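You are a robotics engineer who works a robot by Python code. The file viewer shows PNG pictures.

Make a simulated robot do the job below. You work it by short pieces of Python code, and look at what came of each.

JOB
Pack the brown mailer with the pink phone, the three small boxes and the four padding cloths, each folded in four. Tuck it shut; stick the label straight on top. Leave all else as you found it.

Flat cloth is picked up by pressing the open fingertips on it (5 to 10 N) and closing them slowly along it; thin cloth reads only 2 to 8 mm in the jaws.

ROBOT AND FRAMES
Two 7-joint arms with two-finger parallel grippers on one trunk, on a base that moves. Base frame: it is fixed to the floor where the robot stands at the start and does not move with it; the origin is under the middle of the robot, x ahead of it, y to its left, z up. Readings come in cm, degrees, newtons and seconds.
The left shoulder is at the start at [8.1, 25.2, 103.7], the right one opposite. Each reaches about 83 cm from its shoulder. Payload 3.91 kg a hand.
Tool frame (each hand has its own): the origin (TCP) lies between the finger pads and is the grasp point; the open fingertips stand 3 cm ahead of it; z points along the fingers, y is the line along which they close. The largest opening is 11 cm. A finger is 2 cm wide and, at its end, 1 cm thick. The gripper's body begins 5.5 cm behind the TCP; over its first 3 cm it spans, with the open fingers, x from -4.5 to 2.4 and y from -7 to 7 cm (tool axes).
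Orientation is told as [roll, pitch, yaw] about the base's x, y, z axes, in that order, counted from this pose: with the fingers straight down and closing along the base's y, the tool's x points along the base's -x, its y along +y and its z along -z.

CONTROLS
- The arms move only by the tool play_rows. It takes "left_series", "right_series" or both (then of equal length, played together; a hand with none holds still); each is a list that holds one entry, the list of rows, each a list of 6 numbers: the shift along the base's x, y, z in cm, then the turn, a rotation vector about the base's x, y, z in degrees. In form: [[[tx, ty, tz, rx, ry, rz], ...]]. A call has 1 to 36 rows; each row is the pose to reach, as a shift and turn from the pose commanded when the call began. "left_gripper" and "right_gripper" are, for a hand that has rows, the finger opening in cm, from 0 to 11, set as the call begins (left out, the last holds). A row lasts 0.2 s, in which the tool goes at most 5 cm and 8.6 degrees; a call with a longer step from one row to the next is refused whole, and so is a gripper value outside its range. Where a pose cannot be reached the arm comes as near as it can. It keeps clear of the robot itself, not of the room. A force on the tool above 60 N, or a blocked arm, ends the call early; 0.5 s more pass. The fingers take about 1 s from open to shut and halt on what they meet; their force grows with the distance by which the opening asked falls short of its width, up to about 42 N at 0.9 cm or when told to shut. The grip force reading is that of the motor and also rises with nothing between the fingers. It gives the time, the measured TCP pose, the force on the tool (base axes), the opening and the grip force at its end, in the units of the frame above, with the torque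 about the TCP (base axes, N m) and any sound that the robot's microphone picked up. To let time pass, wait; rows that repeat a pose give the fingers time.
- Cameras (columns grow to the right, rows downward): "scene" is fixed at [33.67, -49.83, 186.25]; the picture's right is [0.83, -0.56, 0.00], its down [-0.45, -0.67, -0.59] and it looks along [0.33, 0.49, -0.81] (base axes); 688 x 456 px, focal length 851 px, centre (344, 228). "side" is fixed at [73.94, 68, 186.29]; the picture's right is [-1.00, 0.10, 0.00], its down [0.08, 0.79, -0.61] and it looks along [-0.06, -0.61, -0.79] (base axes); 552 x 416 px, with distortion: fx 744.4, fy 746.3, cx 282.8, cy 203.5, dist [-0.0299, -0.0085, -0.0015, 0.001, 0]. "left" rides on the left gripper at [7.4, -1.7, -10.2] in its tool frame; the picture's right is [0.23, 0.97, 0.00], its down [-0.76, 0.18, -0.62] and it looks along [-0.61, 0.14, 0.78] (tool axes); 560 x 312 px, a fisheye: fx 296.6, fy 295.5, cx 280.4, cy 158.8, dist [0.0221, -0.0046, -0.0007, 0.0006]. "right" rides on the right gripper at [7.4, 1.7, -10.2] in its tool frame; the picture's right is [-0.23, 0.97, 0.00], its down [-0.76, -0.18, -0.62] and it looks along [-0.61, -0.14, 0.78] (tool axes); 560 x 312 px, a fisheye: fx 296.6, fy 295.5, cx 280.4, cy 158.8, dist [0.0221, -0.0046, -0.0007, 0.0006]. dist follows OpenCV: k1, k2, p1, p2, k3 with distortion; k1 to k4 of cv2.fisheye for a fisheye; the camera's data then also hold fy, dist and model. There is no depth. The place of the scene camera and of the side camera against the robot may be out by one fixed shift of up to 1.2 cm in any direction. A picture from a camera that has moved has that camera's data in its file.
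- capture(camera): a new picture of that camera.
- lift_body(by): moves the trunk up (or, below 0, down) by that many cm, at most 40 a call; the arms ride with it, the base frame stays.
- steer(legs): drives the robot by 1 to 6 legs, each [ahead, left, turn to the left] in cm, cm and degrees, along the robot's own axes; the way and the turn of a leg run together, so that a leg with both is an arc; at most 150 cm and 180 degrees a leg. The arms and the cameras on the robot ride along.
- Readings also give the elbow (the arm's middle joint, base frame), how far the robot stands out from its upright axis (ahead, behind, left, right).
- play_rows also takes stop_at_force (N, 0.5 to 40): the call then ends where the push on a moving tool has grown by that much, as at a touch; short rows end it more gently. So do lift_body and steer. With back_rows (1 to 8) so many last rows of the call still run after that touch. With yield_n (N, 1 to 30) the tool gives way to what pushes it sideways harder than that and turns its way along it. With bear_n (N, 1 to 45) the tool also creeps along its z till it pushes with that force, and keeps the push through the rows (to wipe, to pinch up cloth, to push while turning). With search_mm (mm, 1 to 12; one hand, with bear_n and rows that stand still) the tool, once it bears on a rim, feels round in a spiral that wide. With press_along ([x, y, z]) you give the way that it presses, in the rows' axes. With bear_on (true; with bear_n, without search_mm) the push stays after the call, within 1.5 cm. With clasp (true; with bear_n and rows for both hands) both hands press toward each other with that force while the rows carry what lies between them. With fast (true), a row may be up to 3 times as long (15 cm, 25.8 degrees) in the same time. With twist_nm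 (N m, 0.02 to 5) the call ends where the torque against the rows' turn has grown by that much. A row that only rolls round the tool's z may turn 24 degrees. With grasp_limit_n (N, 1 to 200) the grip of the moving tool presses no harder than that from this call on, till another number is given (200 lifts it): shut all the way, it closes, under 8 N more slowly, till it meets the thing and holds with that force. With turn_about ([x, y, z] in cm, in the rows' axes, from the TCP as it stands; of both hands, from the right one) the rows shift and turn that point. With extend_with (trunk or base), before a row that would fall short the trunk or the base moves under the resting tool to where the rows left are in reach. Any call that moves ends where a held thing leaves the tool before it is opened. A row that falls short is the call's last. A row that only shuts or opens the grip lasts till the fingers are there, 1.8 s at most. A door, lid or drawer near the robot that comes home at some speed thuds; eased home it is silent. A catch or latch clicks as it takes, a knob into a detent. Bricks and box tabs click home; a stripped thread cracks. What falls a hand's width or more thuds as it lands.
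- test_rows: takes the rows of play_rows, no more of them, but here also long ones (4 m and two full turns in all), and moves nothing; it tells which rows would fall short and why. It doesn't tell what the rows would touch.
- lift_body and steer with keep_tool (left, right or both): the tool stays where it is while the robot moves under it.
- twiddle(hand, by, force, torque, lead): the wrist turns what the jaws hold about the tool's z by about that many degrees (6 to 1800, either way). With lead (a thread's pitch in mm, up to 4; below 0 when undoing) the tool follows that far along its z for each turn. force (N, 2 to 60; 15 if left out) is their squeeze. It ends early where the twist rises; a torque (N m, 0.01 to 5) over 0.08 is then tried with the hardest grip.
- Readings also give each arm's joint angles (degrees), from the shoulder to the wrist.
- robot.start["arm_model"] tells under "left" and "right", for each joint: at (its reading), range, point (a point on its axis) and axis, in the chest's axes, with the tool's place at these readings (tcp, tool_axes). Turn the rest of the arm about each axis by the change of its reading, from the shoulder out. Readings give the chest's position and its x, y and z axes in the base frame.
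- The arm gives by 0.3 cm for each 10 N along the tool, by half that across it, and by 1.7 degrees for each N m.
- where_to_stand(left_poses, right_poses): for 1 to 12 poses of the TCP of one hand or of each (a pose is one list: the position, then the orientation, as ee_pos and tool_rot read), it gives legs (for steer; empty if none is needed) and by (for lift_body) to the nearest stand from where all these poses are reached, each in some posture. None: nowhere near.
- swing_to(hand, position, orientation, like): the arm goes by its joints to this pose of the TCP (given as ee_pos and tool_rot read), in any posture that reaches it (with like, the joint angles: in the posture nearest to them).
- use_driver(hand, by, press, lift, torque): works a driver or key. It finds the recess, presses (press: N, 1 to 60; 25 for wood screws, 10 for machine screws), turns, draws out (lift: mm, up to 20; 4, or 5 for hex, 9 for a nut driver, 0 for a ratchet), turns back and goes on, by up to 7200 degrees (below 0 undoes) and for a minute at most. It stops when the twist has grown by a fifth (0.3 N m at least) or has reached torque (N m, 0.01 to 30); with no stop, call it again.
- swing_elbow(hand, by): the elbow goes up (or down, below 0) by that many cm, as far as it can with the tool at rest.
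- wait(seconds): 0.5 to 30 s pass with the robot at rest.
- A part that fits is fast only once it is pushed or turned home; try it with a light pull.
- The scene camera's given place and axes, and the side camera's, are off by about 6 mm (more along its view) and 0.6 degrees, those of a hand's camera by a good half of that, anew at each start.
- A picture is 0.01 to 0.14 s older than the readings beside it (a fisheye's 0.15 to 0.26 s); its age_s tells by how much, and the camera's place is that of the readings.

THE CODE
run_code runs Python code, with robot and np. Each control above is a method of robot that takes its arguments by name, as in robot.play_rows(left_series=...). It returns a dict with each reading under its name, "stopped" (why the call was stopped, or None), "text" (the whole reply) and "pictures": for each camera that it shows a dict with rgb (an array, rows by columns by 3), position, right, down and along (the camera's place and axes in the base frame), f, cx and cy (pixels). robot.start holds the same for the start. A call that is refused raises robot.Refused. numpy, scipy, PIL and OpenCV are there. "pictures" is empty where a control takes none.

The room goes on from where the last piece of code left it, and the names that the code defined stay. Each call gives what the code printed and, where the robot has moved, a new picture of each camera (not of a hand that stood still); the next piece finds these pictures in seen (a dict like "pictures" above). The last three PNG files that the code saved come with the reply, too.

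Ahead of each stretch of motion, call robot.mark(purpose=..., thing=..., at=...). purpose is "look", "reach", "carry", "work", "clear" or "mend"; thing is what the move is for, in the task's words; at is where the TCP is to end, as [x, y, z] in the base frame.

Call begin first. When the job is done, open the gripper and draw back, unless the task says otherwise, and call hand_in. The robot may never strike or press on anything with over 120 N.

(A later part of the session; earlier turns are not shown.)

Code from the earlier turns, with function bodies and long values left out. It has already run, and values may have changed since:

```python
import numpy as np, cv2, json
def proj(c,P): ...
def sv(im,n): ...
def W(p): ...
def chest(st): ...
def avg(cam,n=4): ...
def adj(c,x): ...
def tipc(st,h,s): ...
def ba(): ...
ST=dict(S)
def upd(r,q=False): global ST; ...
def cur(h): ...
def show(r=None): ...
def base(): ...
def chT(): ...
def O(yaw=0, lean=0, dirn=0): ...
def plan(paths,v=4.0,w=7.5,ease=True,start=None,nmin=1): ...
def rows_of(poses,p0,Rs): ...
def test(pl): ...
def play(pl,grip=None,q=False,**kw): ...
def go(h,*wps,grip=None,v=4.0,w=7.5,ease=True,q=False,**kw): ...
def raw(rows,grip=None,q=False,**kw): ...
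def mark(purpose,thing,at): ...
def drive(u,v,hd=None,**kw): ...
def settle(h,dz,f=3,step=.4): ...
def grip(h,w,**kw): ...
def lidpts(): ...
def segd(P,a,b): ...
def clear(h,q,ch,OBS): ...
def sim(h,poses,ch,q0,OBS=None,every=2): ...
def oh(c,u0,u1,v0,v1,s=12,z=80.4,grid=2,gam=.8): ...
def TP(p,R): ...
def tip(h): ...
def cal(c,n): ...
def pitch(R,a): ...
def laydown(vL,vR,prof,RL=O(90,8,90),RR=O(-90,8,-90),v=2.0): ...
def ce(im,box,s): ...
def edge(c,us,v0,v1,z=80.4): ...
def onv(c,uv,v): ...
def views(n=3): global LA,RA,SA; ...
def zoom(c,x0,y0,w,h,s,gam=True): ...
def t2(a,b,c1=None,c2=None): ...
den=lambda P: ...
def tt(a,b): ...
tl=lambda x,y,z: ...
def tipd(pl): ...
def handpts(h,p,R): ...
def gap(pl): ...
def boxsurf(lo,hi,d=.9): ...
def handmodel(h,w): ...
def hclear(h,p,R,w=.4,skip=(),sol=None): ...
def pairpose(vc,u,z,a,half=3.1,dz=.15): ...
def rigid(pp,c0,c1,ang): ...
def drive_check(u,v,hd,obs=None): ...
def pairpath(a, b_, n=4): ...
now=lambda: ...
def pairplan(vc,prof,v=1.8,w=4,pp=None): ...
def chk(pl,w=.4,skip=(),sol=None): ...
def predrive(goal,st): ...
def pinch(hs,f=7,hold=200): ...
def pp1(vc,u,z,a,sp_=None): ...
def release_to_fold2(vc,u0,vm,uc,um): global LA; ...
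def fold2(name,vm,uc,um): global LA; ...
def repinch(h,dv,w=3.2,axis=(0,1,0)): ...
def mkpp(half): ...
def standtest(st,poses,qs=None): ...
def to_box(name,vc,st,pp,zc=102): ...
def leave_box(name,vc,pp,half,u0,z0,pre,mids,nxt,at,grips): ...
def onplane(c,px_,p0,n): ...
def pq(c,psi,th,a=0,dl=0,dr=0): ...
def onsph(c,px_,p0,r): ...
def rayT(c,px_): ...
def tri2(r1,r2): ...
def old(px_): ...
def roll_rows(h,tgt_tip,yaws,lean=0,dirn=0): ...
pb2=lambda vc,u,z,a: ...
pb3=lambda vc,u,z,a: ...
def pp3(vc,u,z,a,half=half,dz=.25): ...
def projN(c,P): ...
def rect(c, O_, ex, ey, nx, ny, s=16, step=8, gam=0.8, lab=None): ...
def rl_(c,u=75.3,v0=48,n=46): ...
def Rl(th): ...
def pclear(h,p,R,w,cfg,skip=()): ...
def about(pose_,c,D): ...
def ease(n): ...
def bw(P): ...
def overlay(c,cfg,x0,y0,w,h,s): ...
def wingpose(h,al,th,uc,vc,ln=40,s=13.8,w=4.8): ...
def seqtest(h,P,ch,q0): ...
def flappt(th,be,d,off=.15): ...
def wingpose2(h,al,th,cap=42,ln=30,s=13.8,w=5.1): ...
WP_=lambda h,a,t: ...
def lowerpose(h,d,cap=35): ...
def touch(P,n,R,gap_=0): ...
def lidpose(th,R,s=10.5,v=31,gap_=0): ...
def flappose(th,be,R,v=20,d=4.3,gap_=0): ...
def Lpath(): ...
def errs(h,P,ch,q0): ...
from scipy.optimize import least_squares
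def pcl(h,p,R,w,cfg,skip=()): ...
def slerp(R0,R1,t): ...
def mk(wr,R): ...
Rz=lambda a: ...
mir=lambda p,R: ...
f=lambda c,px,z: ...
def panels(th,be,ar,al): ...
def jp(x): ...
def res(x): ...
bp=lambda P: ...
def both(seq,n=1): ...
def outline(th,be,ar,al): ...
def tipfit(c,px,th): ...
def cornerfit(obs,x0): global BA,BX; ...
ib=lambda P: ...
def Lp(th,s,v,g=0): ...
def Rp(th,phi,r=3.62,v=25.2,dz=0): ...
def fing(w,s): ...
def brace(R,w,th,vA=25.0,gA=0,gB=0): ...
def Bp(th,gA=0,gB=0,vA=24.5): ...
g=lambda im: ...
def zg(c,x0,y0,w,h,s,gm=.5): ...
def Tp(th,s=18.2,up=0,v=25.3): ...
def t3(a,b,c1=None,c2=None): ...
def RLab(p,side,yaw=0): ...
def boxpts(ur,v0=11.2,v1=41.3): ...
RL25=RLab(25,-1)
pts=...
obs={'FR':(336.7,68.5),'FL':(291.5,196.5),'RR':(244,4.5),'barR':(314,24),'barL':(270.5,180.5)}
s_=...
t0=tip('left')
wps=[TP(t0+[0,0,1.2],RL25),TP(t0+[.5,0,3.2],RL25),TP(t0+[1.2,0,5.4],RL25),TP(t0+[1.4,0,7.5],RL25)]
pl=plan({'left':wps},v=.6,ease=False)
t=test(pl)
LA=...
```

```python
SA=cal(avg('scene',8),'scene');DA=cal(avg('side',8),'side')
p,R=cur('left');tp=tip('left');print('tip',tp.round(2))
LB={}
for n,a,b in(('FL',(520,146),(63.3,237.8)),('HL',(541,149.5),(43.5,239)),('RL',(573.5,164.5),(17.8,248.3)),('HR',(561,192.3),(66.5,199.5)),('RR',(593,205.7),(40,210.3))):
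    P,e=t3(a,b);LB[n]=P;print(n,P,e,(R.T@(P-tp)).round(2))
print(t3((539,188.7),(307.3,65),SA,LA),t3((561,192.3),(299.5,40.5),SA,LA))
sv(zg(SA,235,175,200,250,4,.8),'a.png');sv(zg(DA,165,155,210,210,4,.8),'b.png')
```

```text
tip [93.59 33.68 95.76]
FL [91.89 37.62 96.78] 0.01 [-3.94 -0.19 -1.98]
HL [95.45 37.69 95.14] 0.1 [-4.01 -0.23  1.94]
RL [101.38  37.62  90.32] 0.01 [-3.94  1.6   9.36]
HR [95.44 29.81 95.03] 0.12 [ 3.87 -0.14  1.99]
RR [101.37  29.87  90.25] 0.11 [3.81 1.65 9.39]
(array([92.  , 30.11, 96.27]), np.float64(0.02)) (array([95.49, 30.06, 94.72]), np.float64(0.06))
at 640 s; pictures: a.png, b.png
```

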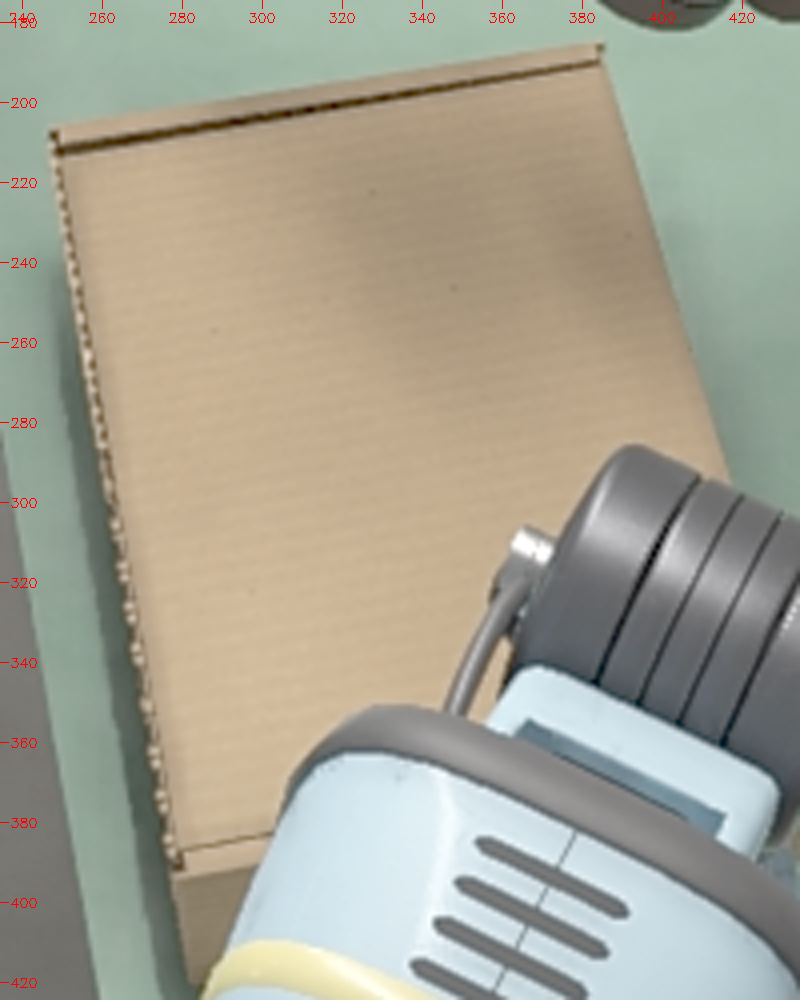

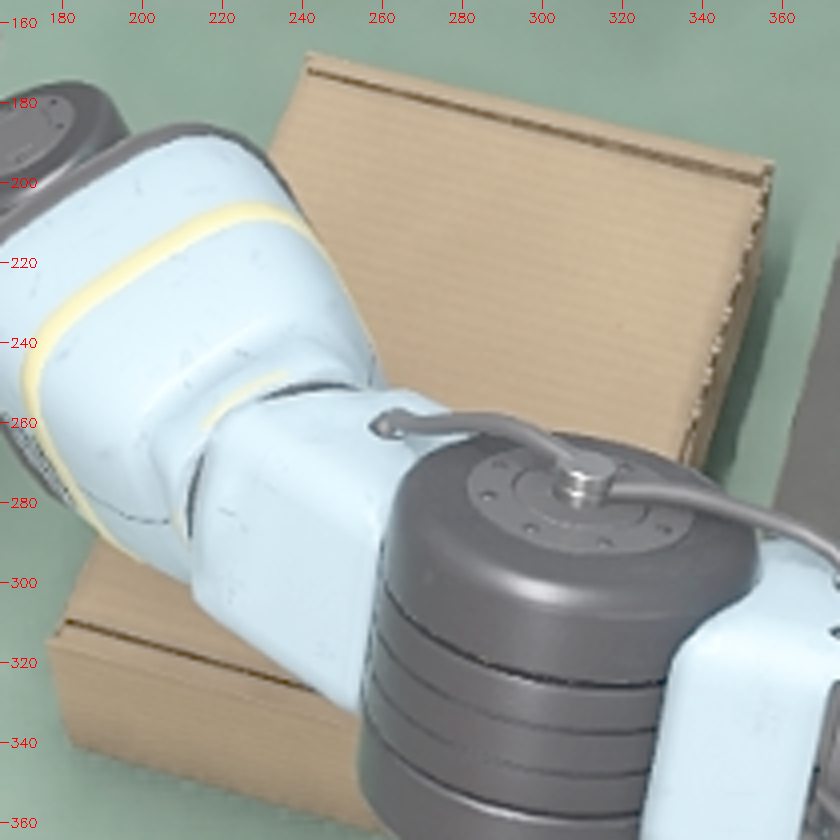

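```python
c={'FLs':f(SA,(246.8,206.5),88.7),'RLs':f(SA,(385.8,185.3),88.7),'FRs':f(SA,(277.5,393),88.7),'FRd':f(DA,(358,194.7),88.7),'RRd':f(DA,(241.5,167.3),88.7),'RLd':f(DA,(176,314.5),88.7)}
ang=lambda a,b:np.degrees(np.arctan2(*(c[b]-c[a])[1::-1]))
print(c,[round(a,2) for a in(ang('FLs','RLs'),ang('FRd','RRd'),ang('FRs','FLs')-90,ang('RRd','RLd')-90)])
YB=np.mean([ang('FLs','RLs'),ang('FRd','RRd'),ang('FRs','FLs')-90,ang('RRd','RLd')-90])
CB=((c['FLs']+c['RRd'])/2+(c['FRs']+c['FRd']+c['RLs']+c['RLd'])/4)/2;ZL=88.7;print(YB,CB)
def LP_(du,dv,z): return np.array([CB[0],CB[1],0])+Rz(YB)@[du,dv,0]+[0,0,z]
RLy=RLab(25,-1,YB)
def lay(a,up=0):
    a=np.radians(a);hu=5.75-7.63*np.cos(a);hz=7.63*np.sin(a)
    return TP(LP_(hu-1.95*np.cos(np.radians(25)),0,ZL+hz+1.95*np.sin(np.radians(25))+up),RLy)
t0=tip('left')
wps=[TP(t0+[-4,-.6,2],slerp(RL25,RLy,.2)),TP(LP_(5,1,98.2),RLy),lay(38.5,1.3)]
pl=plan({'left':wps},v=3.5)
pl_l=plan({'left':[lay(a) for a in(38.5,28,18,9,1)]},v=1.2,start={'left':wps[-1]})
t=test({'left':pl['left']+pl_l['left']+[(lay(1)[0]+[-3.5,0,1.2],RLy),(lay(1)[0]+[-4.5,0,4],RLy)]})
```

```text
{'FLs': array([53.09, 41.75, 88.7 ]), 'RLs': array([73.7 , 41.15, 88.7 ]), 'FRs': array([52.25, 11.93, 88.7 ]), 'FRd': array([52.53, 11.45, 88.7 ]), 'RRd': array([73.14, 10.97, 88.7 ]), 'RLd': array([73.86, 41.08, 88.7 ])} [np.float64(-1.67), np.float64(-1.33), np.float64(-1.61), np.float64(-1.37)]
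-1.4962599375277328 [63.1  26.38 88.7 ]
21 rows: every row is in reach
at 640 s; pictures: scene, side
```

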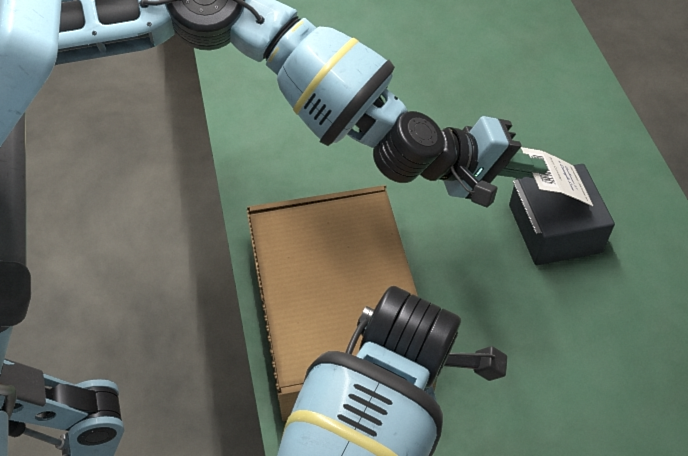

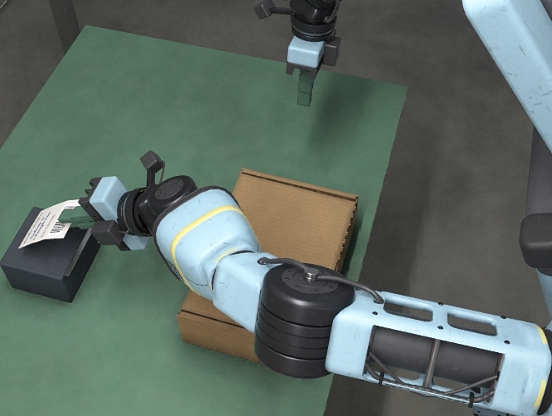

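```python
mark('carry','label',lay(1)[0])
r=play(pl)
SA=cal(avg('scene',6),'scene');DA=cal(avg('side',6),'side');LA=cal(avg('left',3),'left')
def lab_ov(c,x0,y0,w,h,s):
    im=zg(c,x0,y0,w,h,s,.85)
    Q=np.array([proj(c,W(LP_(a,b,ZL))) for a,b in((-5.75,-3.9),(5.75,-3.9),(5.75,3.9),(-5.75,3.9))]);Q=(Q-[x0,y0]+.5)*s
    cv2.polylines(im,[Q.round().astype(np.int32)],True,(0,255,255),1,cv2.LINE_AA);return im
sv(lab_ov(SA,235,175,200,220,5),'a.png');sv(lab_ov(DA,165,155,210,210,5),'b.png');sv(lab_ov(LA,140,0,300,230,3),'c.png')
```

```text
t 642.5 stopped: None
  > left joints allow a turn about the tool's z of: [80.0, -150.0]
l [58.41 26.5  96.88] [-64.8   0.   88.7] F [1.2 0.5 0.3] w 0.0 g 42.1 el [ 52.  52. 120.] q [ 124    7 -120  126 -154   99   39]
r [ 63.99   2.5  101.9 ] [ -9.9   1.6 179.9] F [0.1 0.3 0.3] w 0.0 g 11.5 el [ 42. -23. 124.] q [ 135   47 -110  102  -72   74   50]
at 643 s; pictures: scene, left, side, a.png, b.png, c.png
```

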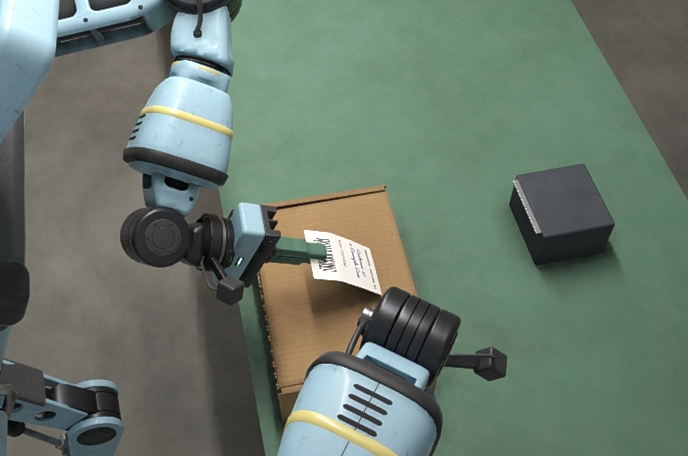

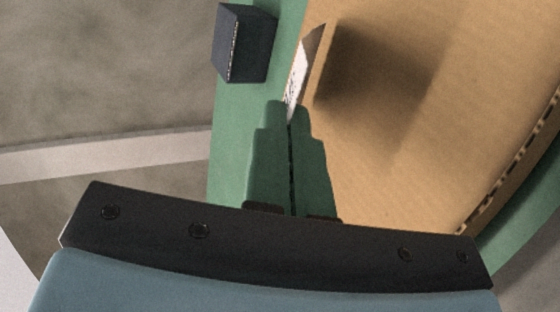

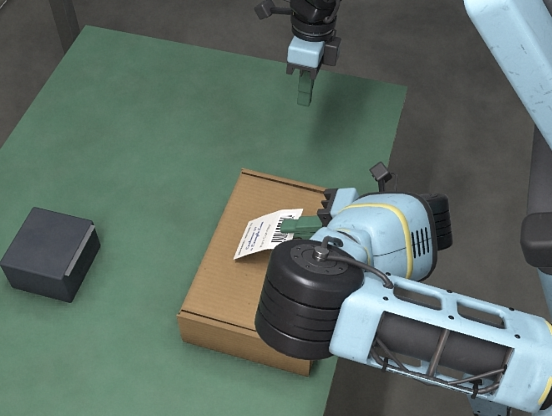

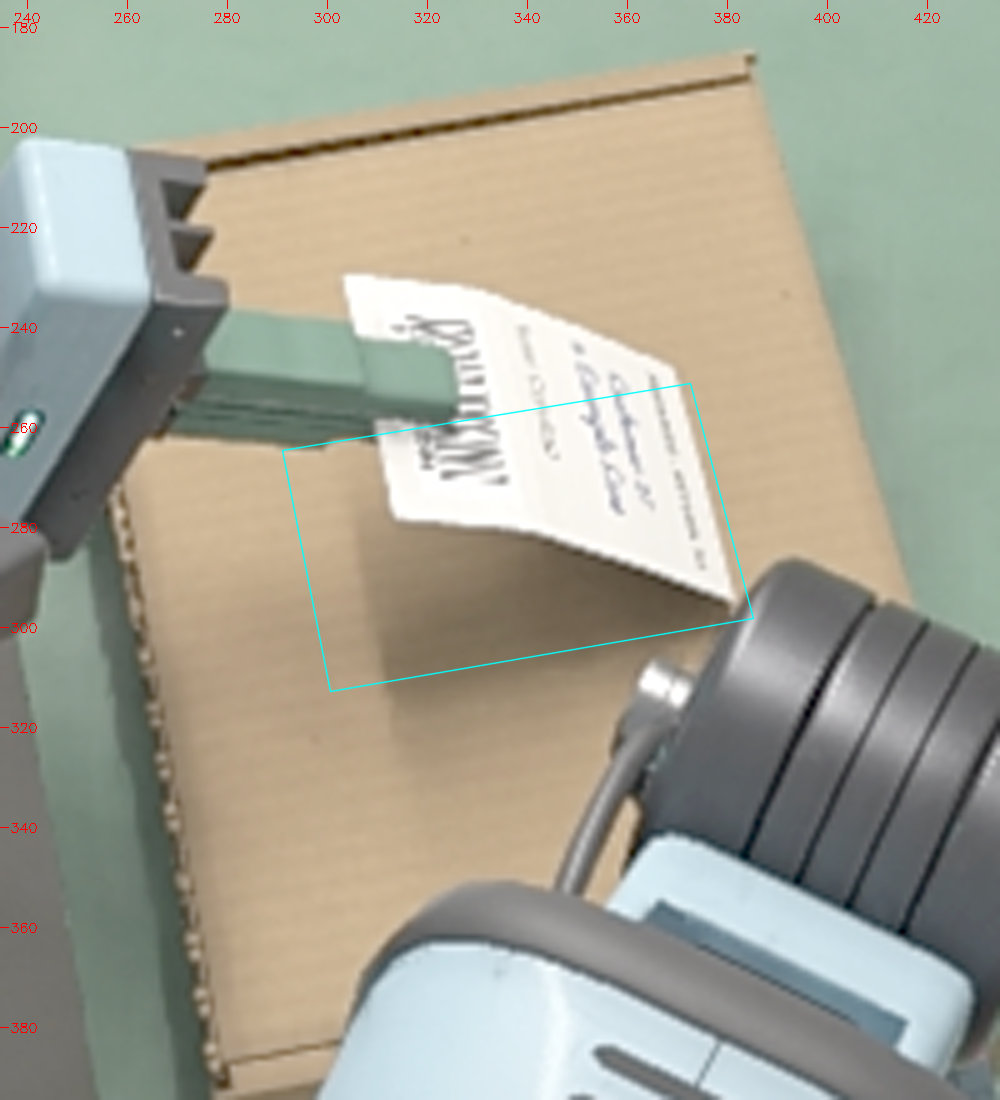

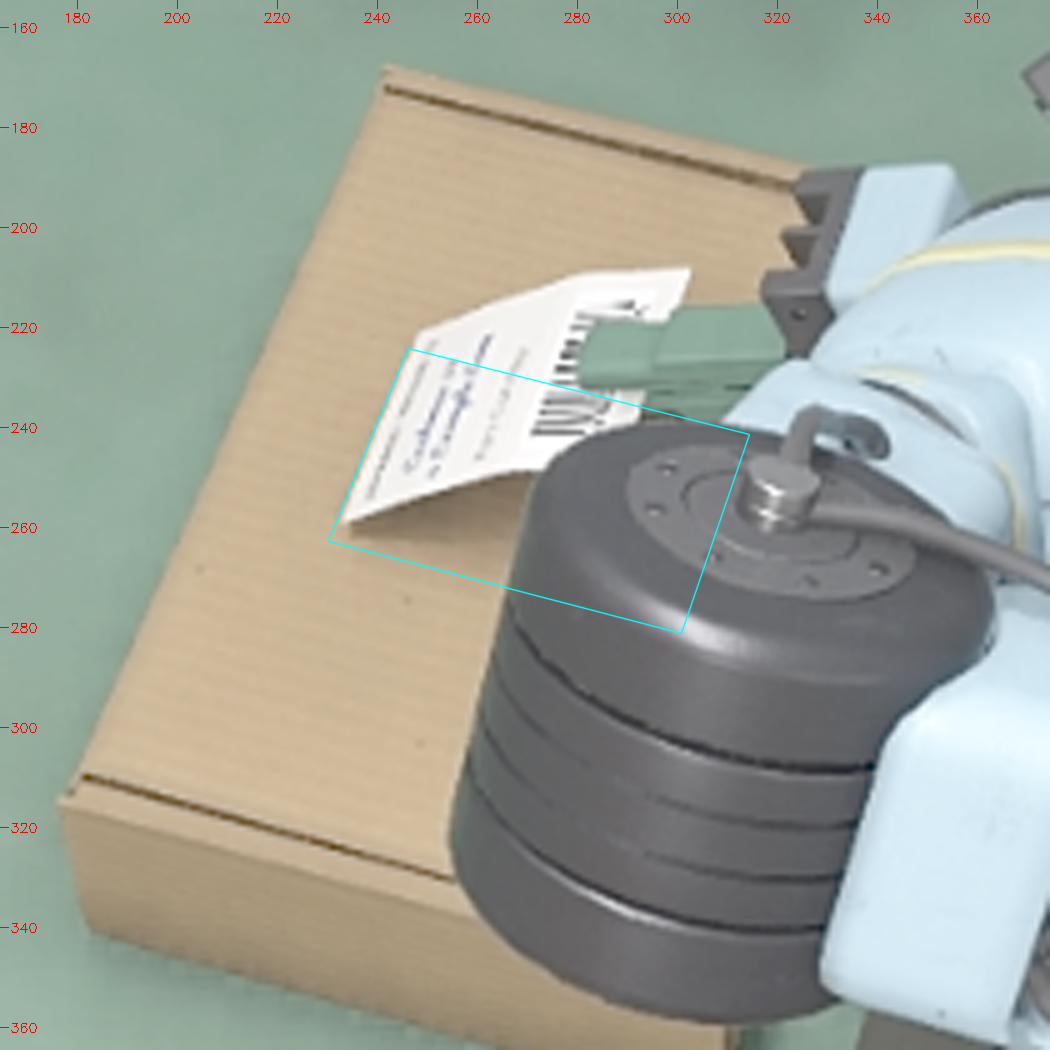

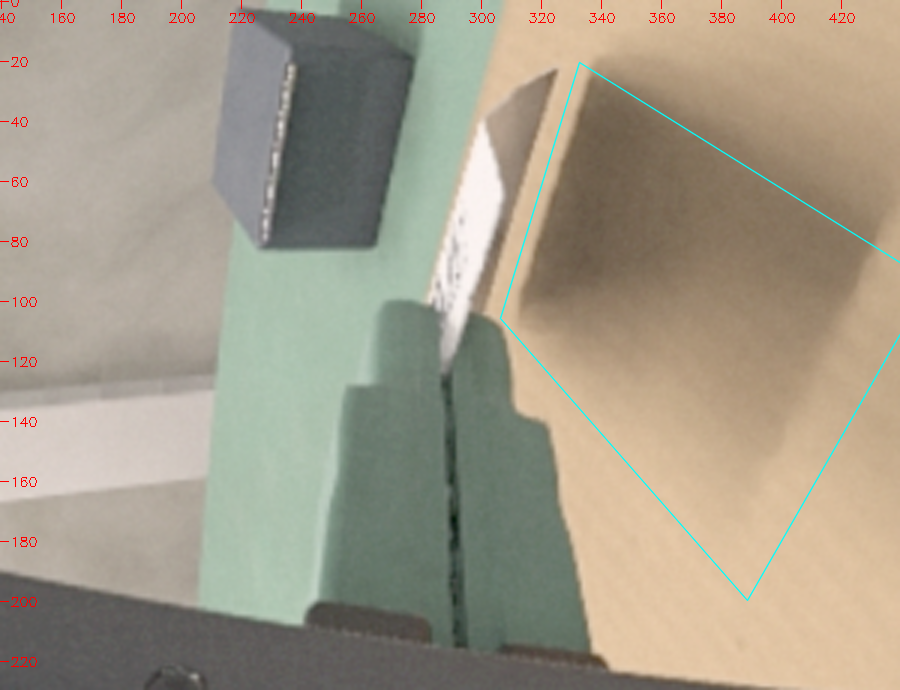

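```python
iL=lambda P:(Rz(-YB)@(np.array(P)-[CB[0],CB[1],0])).round(2)
q={n:iL(t3(a,b)[0]) for n,a,b in(('RL',(369.5,248),(233,259.5)),('RR',(381.3,295),(248.3,221)),('FR',(313.5,278),(302.8,208)),('HR',(342,281),(281,209.3)))}
print(q,'tip',iL(tip('left')))
a0=np.degrees(np.arcsin((q['HR'][2]-q['RR'][2])/7.63));print('droop',a0)
RPv=O(180+YB,0,0)
def Pp(du,up): return TP(LP_(du,0,ZL+up),RPv)
lw=[lay(a) for a in(a0-1,30,20,10,1.5)]
pr0,Rr0=cur('right')
rw=[(pr0+[.3,1,0],Rr0),(pr0+[2,6,.5],slerp(Rr0,RPv,.25)),TP(LP_(5,-10,97.5),slerp(Rr0,RPv,.6)),TP(LP_(4.3,-2.5,94.5),RPv),Pp(3.85,1.5)]
pl=plan({'left':lw,'right':rw},v=2.6)
print(gap(pl),[iL(p+3*R[:,2]).tolist() for p,R in pl['left']]);t=test(pl)
```

```text
{'RL': array([ 5.26,  3.83, 89.7 ]), 'RR': array([ 5.27, -3.89, 89.71]), 'FR': array([-3.71, -3.9 , 96.59]), 'HR': array([-0.15, -3.96, 94.86])} tip [-1.98  0.   95.6 ]
droop 42.45160583481748
[14.6, 14.5, 14.8, 14.6, 13.5, 12.5, 11.5, 10.1, 8.7, 7.5, 6.6, 6.0, 5.8] [[-1.74, -0.0, 94.61], [-1.95, 0.0, 93.96], [-2.47, 0.0, 93.51], [-2.76, -0.0, 93.09], [-2.94, 0.0, 92.73], [-3.09, -0.0, 92.39], [-3.22, -0.0, 92.04], [-3.33, 0.0, 91.7], [-3.43, -0.0, 91.36], [-3.52, 0.0, 90.94], [-3.59, 0.0, 90.4], [-3.63, -0.0, 89.97], [-3.64, -0.0, 89.72]]
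13 rows: every row is in reach
at 643 s; pictures: scene, side
```

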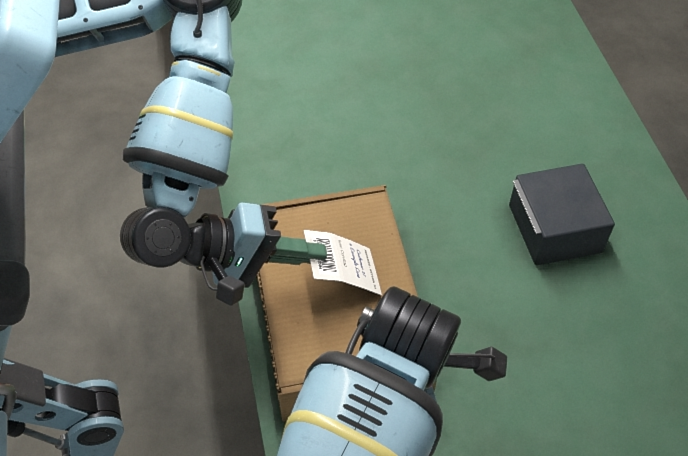

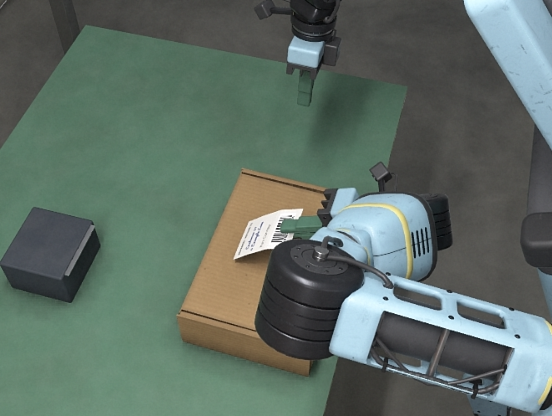

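```python
lw=[(lay(a0-.5)[0]+[.28,0,0],RLy),(lay(33)[0]+[.1,0,0],RLy),lay(22),lay(11),lay(1.5)]
pl=plan({'left':lw,'right':rw},v=2.6)
print([iL(p+3*R[:,2]).tolist() for p,R in pl['left']])
mark('carry','label (lay it on the lid)',lw[-1][0])
r=play(pl,{'right':3.6})
SA=cal(avg('scene',4),'scene');DA=cal(avg('side',4),'side');LA=cal(avg('left',3),'left');RA=cal(avg('right',3),'right')
sv(lab_ov(RA,100,0,360,230,3),'a.png');sv(lab_ov(DA,165,155,210,210,4),'b.png');sv(lab_ov(LA,140,0,300,230,3),'c.png')
```

```text
[[-1.43, 0.01, 94.7], [-1.61, 0.01, 94.16], [-2.13, 0.0, 93.84], [-2.48, 0.0, 93.45], [-2.74, 0.0, 93.06], [-2.96, 0.0, 92.68], [-3.13, -0.0, 92.28], [-3.27, -0.0, 91.92], [-3.38, -0.0, 91.55], [-3.49, -0.0, 91.08], [-3.58, 0.0, 90.48], [-3.62, 0.0, 90.0], [-3.64, -0.0, 89.72]]
t 645.6 stopped: None
  > left joints allow a turn about the tool's z of: [50.0, -130.0]
  > right joints allow a turn about the tool's z of: [110.0, -240.0]
l [56.8  26.57 90.94] [-65.3   0.1  88.7] F [1.9 1.1 0.2] w 0.0 g 42.0 el [ 52.  48. 117.] q [ 120    1 -129  123 -158  101   47]
r [66.92 26.32 93.16] [  0.2  -0.2 178.5] F [-0.2 -0.2  0.8] w 3.59 g 0.0 el [ 52.   1. 120.] q [ 124    3 -112   72  -74   73   66]
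at 646 s; pictures: scene, right, left, side, a.png, b.png, c.png
```

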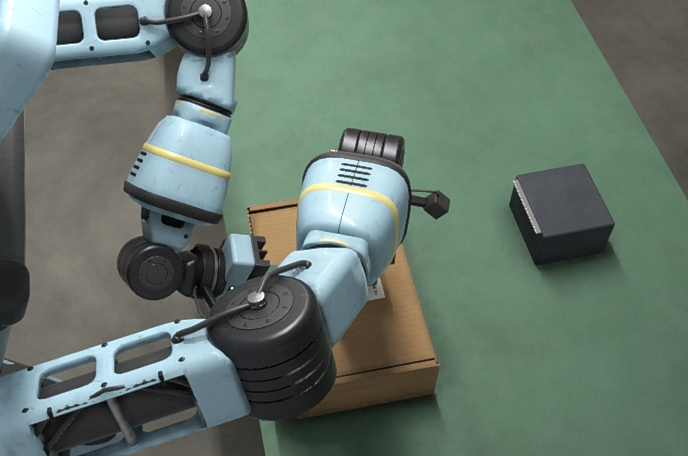

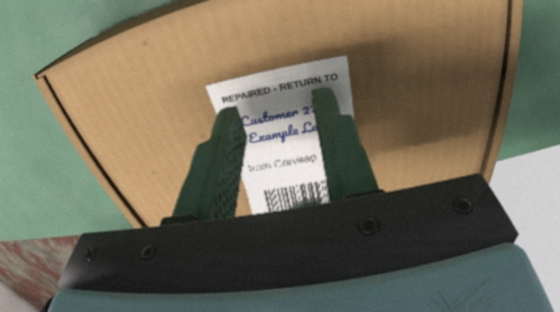

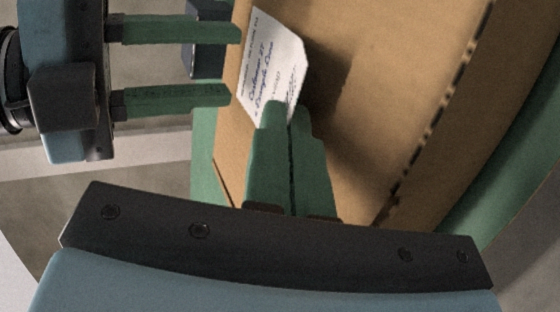

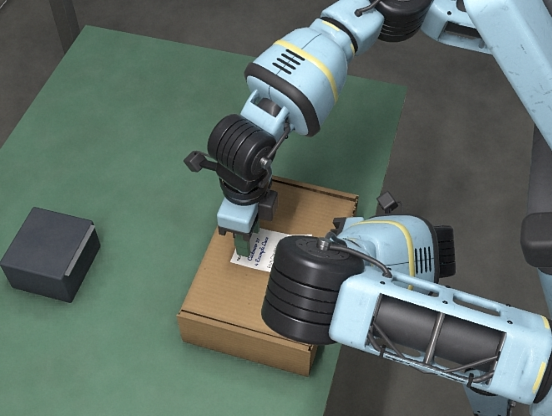

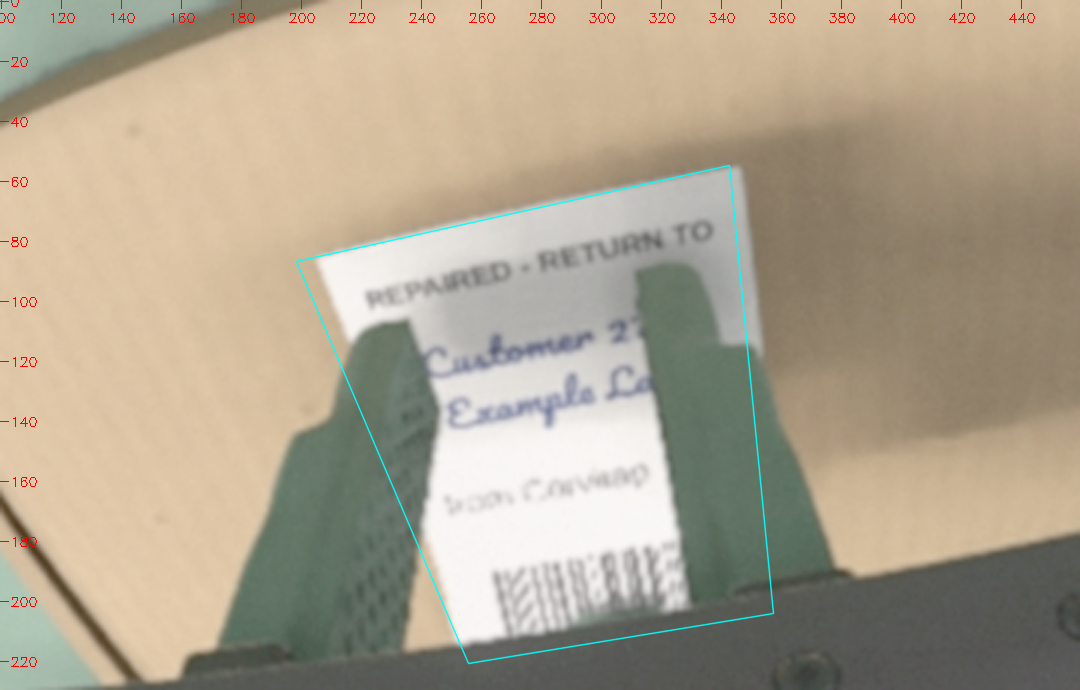

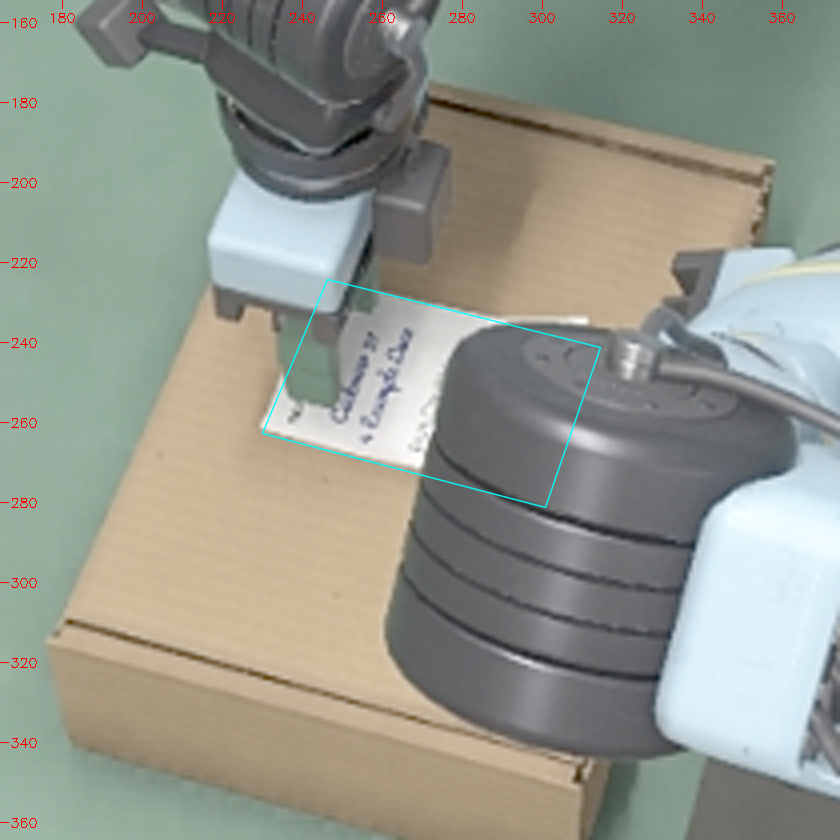

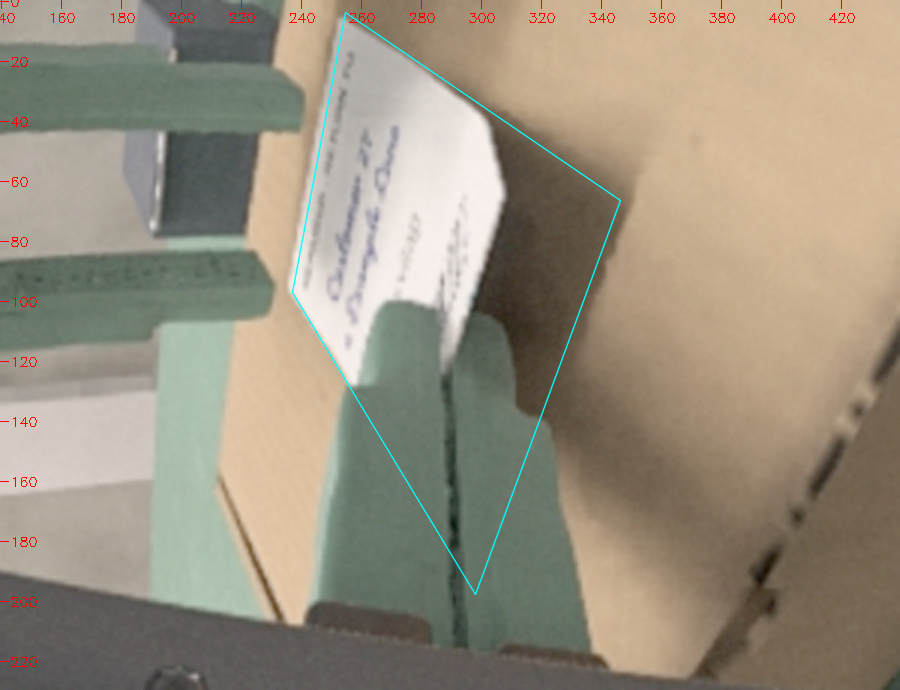

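```python
def Pp(du,up): return TP(LP_(du,-.25,ZL+up),RPv)
mark('work','label (press it on)',Pp(3.85,0)[0])
r=play(plan({'right':[Pp(3.85,.6),Pp(3.85,-1.0)]},v=.35,ease=False),stop_at_force=7)
print(iL(tip('right')))
LA=cal(avg('left',3),'left');RA=cal(avg('right',3),'right')
sv(lab_ov(RA,100,0,360,230,3),'a.png');sv(lab_ov(LA,140,0,300,230,3),'c.png')
pl0,Rl0=cur('left')
wl=[(pl0+[-.2,0,.35],Rl0),(pl0+[-2.6,0,.6],Rl0),(pl0+[-3.8,.5,2.5],Rl0),(pl0+[-3.8,5,7],Rl0)]
plw=plan({'left':wl},v=1.6);t=test(plw)
```

```text
t 647.5 stopped: stopped in row 7 (right hand): the force on the tool changed by as much as was asked; the commanded pose now lies on the row's line, as far along as the tool got
  > right joints allow a turn about the tool's z of: [110.0, -240.0]
  > stopped in row 7 (right hand): the force on the tool changed by as much as was asked; the commanded pose now lies on the row's line, as far along as the tool got
l [56.77 26.57 90.93] [-65.3   0.2  88.7] F [0.6 0.8 0.1] w 0.0 g 41.8 el [ 52.  49. 117.] q [ 120    1 -129  123 -158  101   47]
r [67.   26.05 91.79] [  0.   -0.1 178.5] F [0.2 0.1 1.4] w 3.59 g 0.2 el [ 52.   1. 120.] q [ 122    3 -113   72  -75   72   66]
[ 3.91 -0.23 88.79]
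9 rows: every row is in reach
at 648 s; pictures: scene, right, side, a.png, c.png
```

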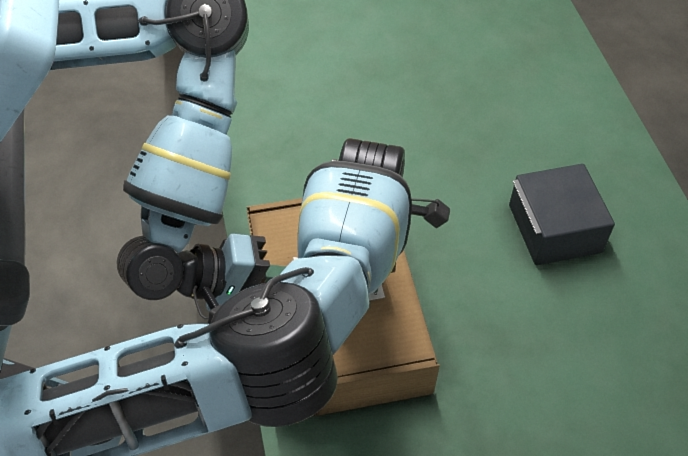

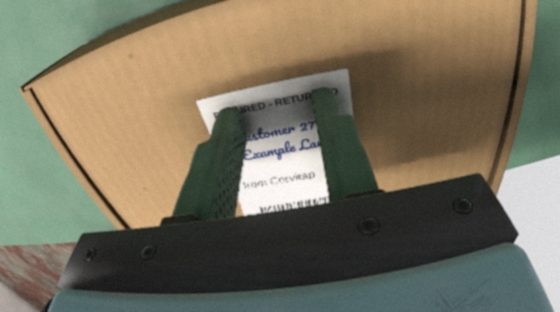

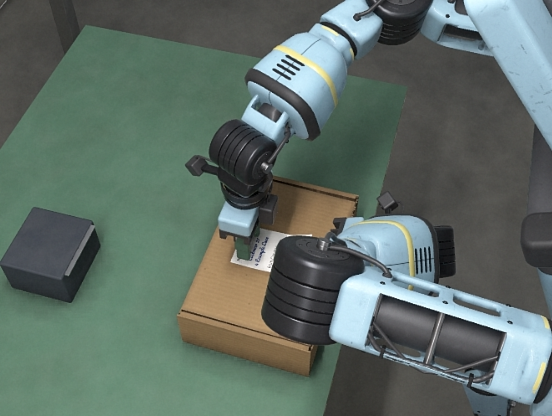

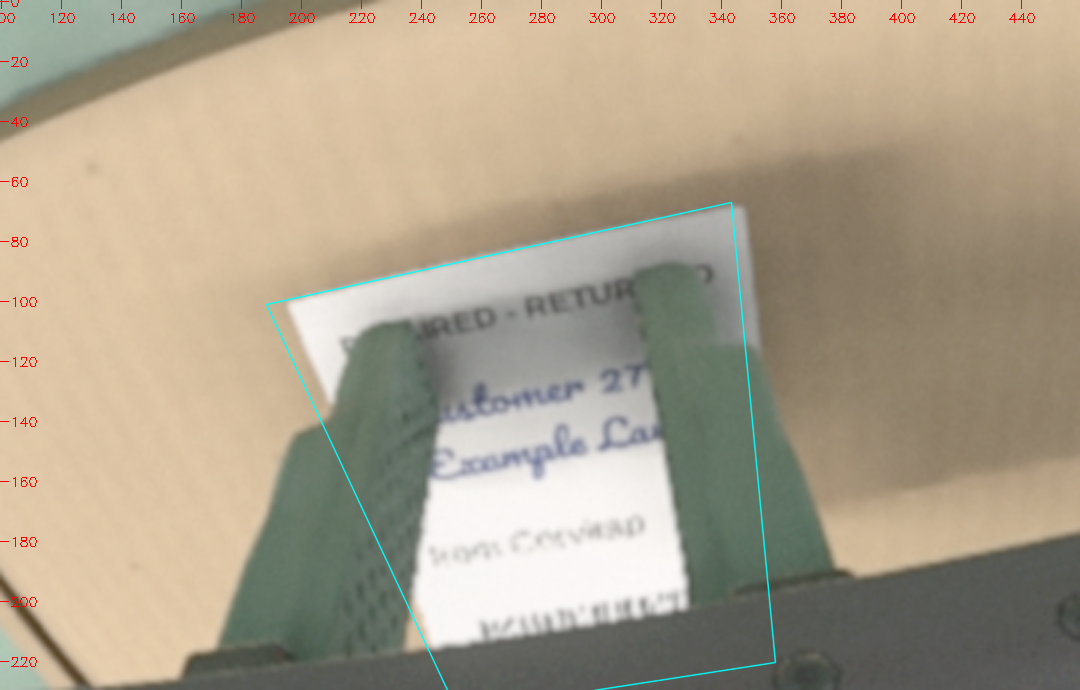

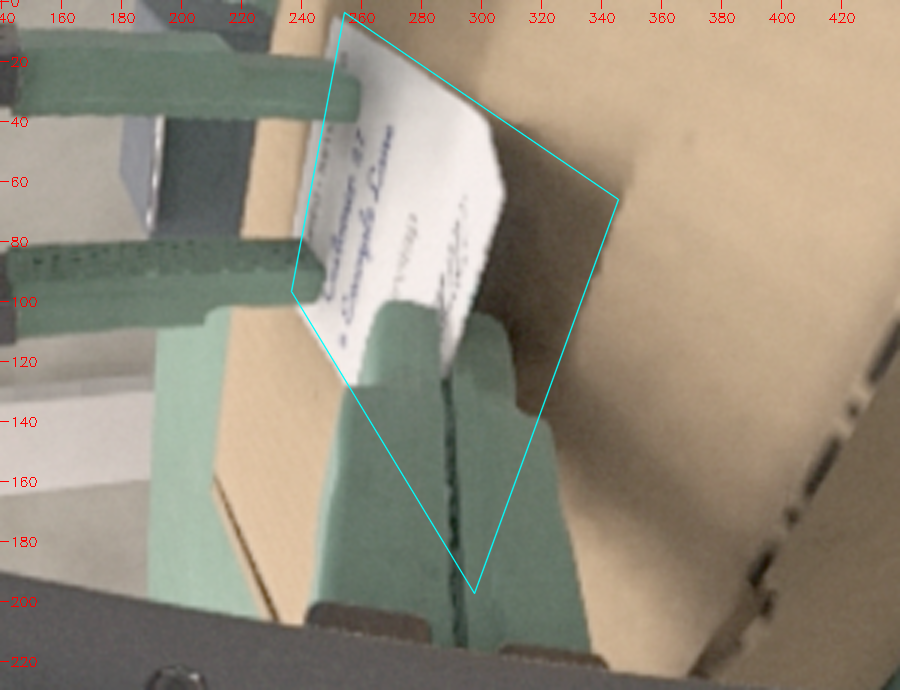

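```python
LA=cal(avg('left',6),'left');DA=cal(avg('side',6),'side');SA=cal(avg('scene',6),'scene')
sv(lab_ov(LA,210,0,130,140,7),'a.png');sv(lab_ov(DA,215,210,100,70,9),'b.png');sv(lab_ov(SA,350,270,60,50,12),'c.png')
```

```text
at 648 s; pictures: a.png, b.png, c.png
```

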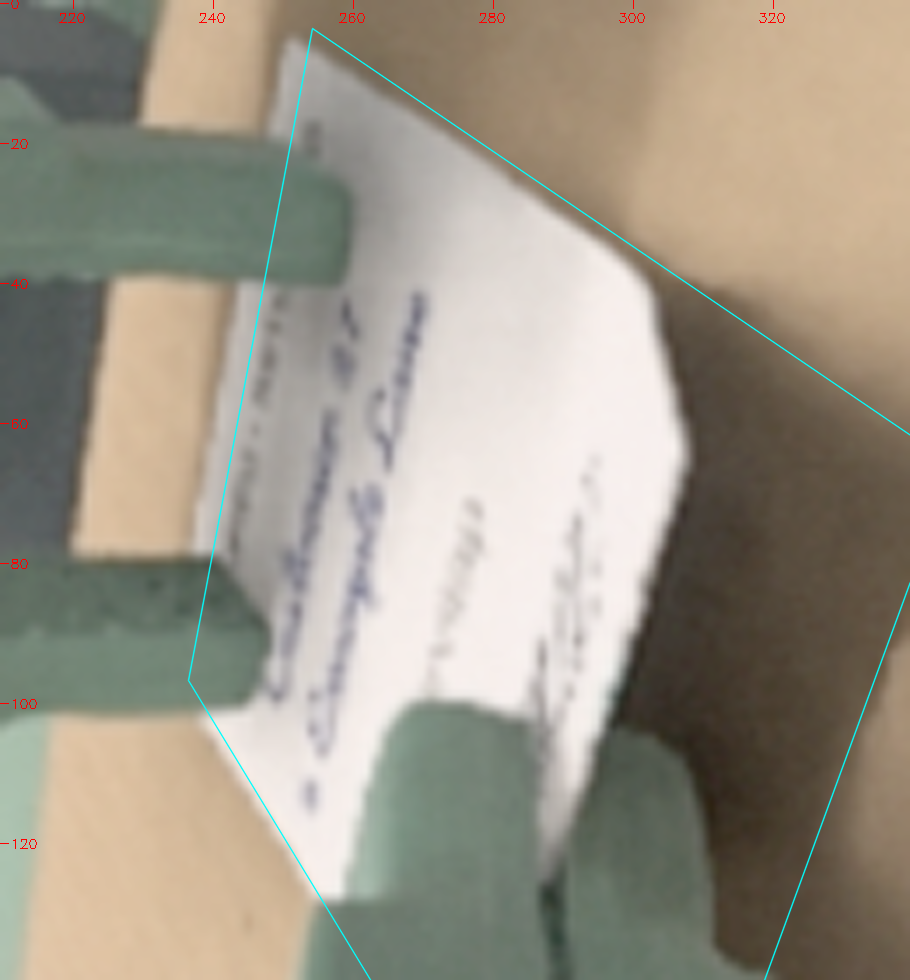

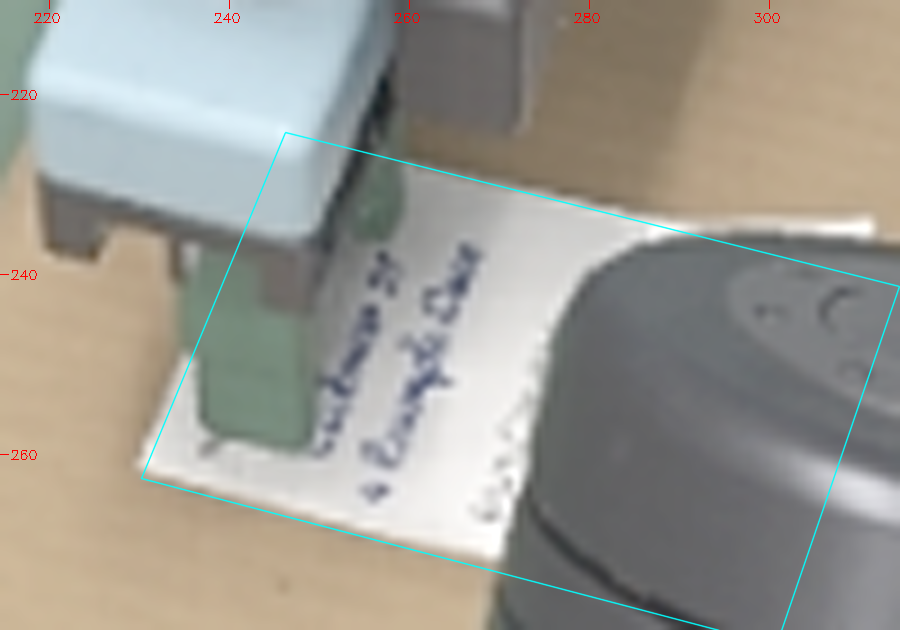

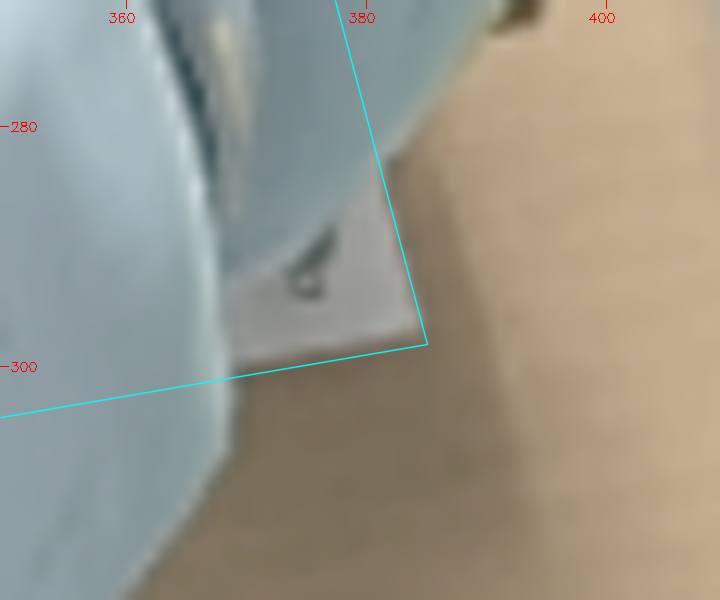

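```python
pl0,Rl0=cur('left');pr0,Rr0=cur('right')
wl=[(pl0+[-.1,0,.45],Rl0),(pl0+[-1.3,0,.55],Rl0),(pl0+[-3.0,0,.7],Rl0),(pl0+[-3.9,.5,2.5],Rl0),(pl0+[-3.8,6,7],Rl0)]
P=plan({'left':wl[1:]},v=1.6,start={'left':wl[0]})['left'];P=[wl[0]]*2+P
pl={'left':P,'right':[(pr0+[0,0,-.2],Rr0)]*len(P)};t=test(pl)
if 'every row' in t:
    mark('clear','label (let go of its edge)',wl[-1][0])
    r=play(pl,{'left':1.3})
    LA=cal(avg('left',4),'left');RA=cal(avg('right',3),'right');DA=cal(avg('side',3),'side')
    sv(lab_ov(RA,100,0,360,230,3),'a.png');sv(lab_ov(LA,200,0,360,230,3),'c.png');sv(lab_ov(DA,165,155,210,210,4),'b.png')
```

```text
12 rows: every row is in reach
t 650.4 stopped: None
  > left joints allow a turn about the tool's z of: [50.0, -140.0]
  > right joints allow a turn about the tool's z of: [110.0, -240.0]
l [53.05 32.61 97.87] [-65.3   0.1  88.6] F [ 1.1  0.8 -0.2] w 1.3 g 0.0 el [ 50.  50. 127.] q [ 136    4 -132  142 -150  102   57]
r [66.99 26.07 91.77] [  0.    0.  178.5] F [-0.5 -0.3  5.2] w 3.59 g 0.1 el [ 52.   1. 120.] q [ 122    3 -113   72  -75   72   66]
at 650 s; pictures: scene, left, side, a.png, c.png, b.png
```

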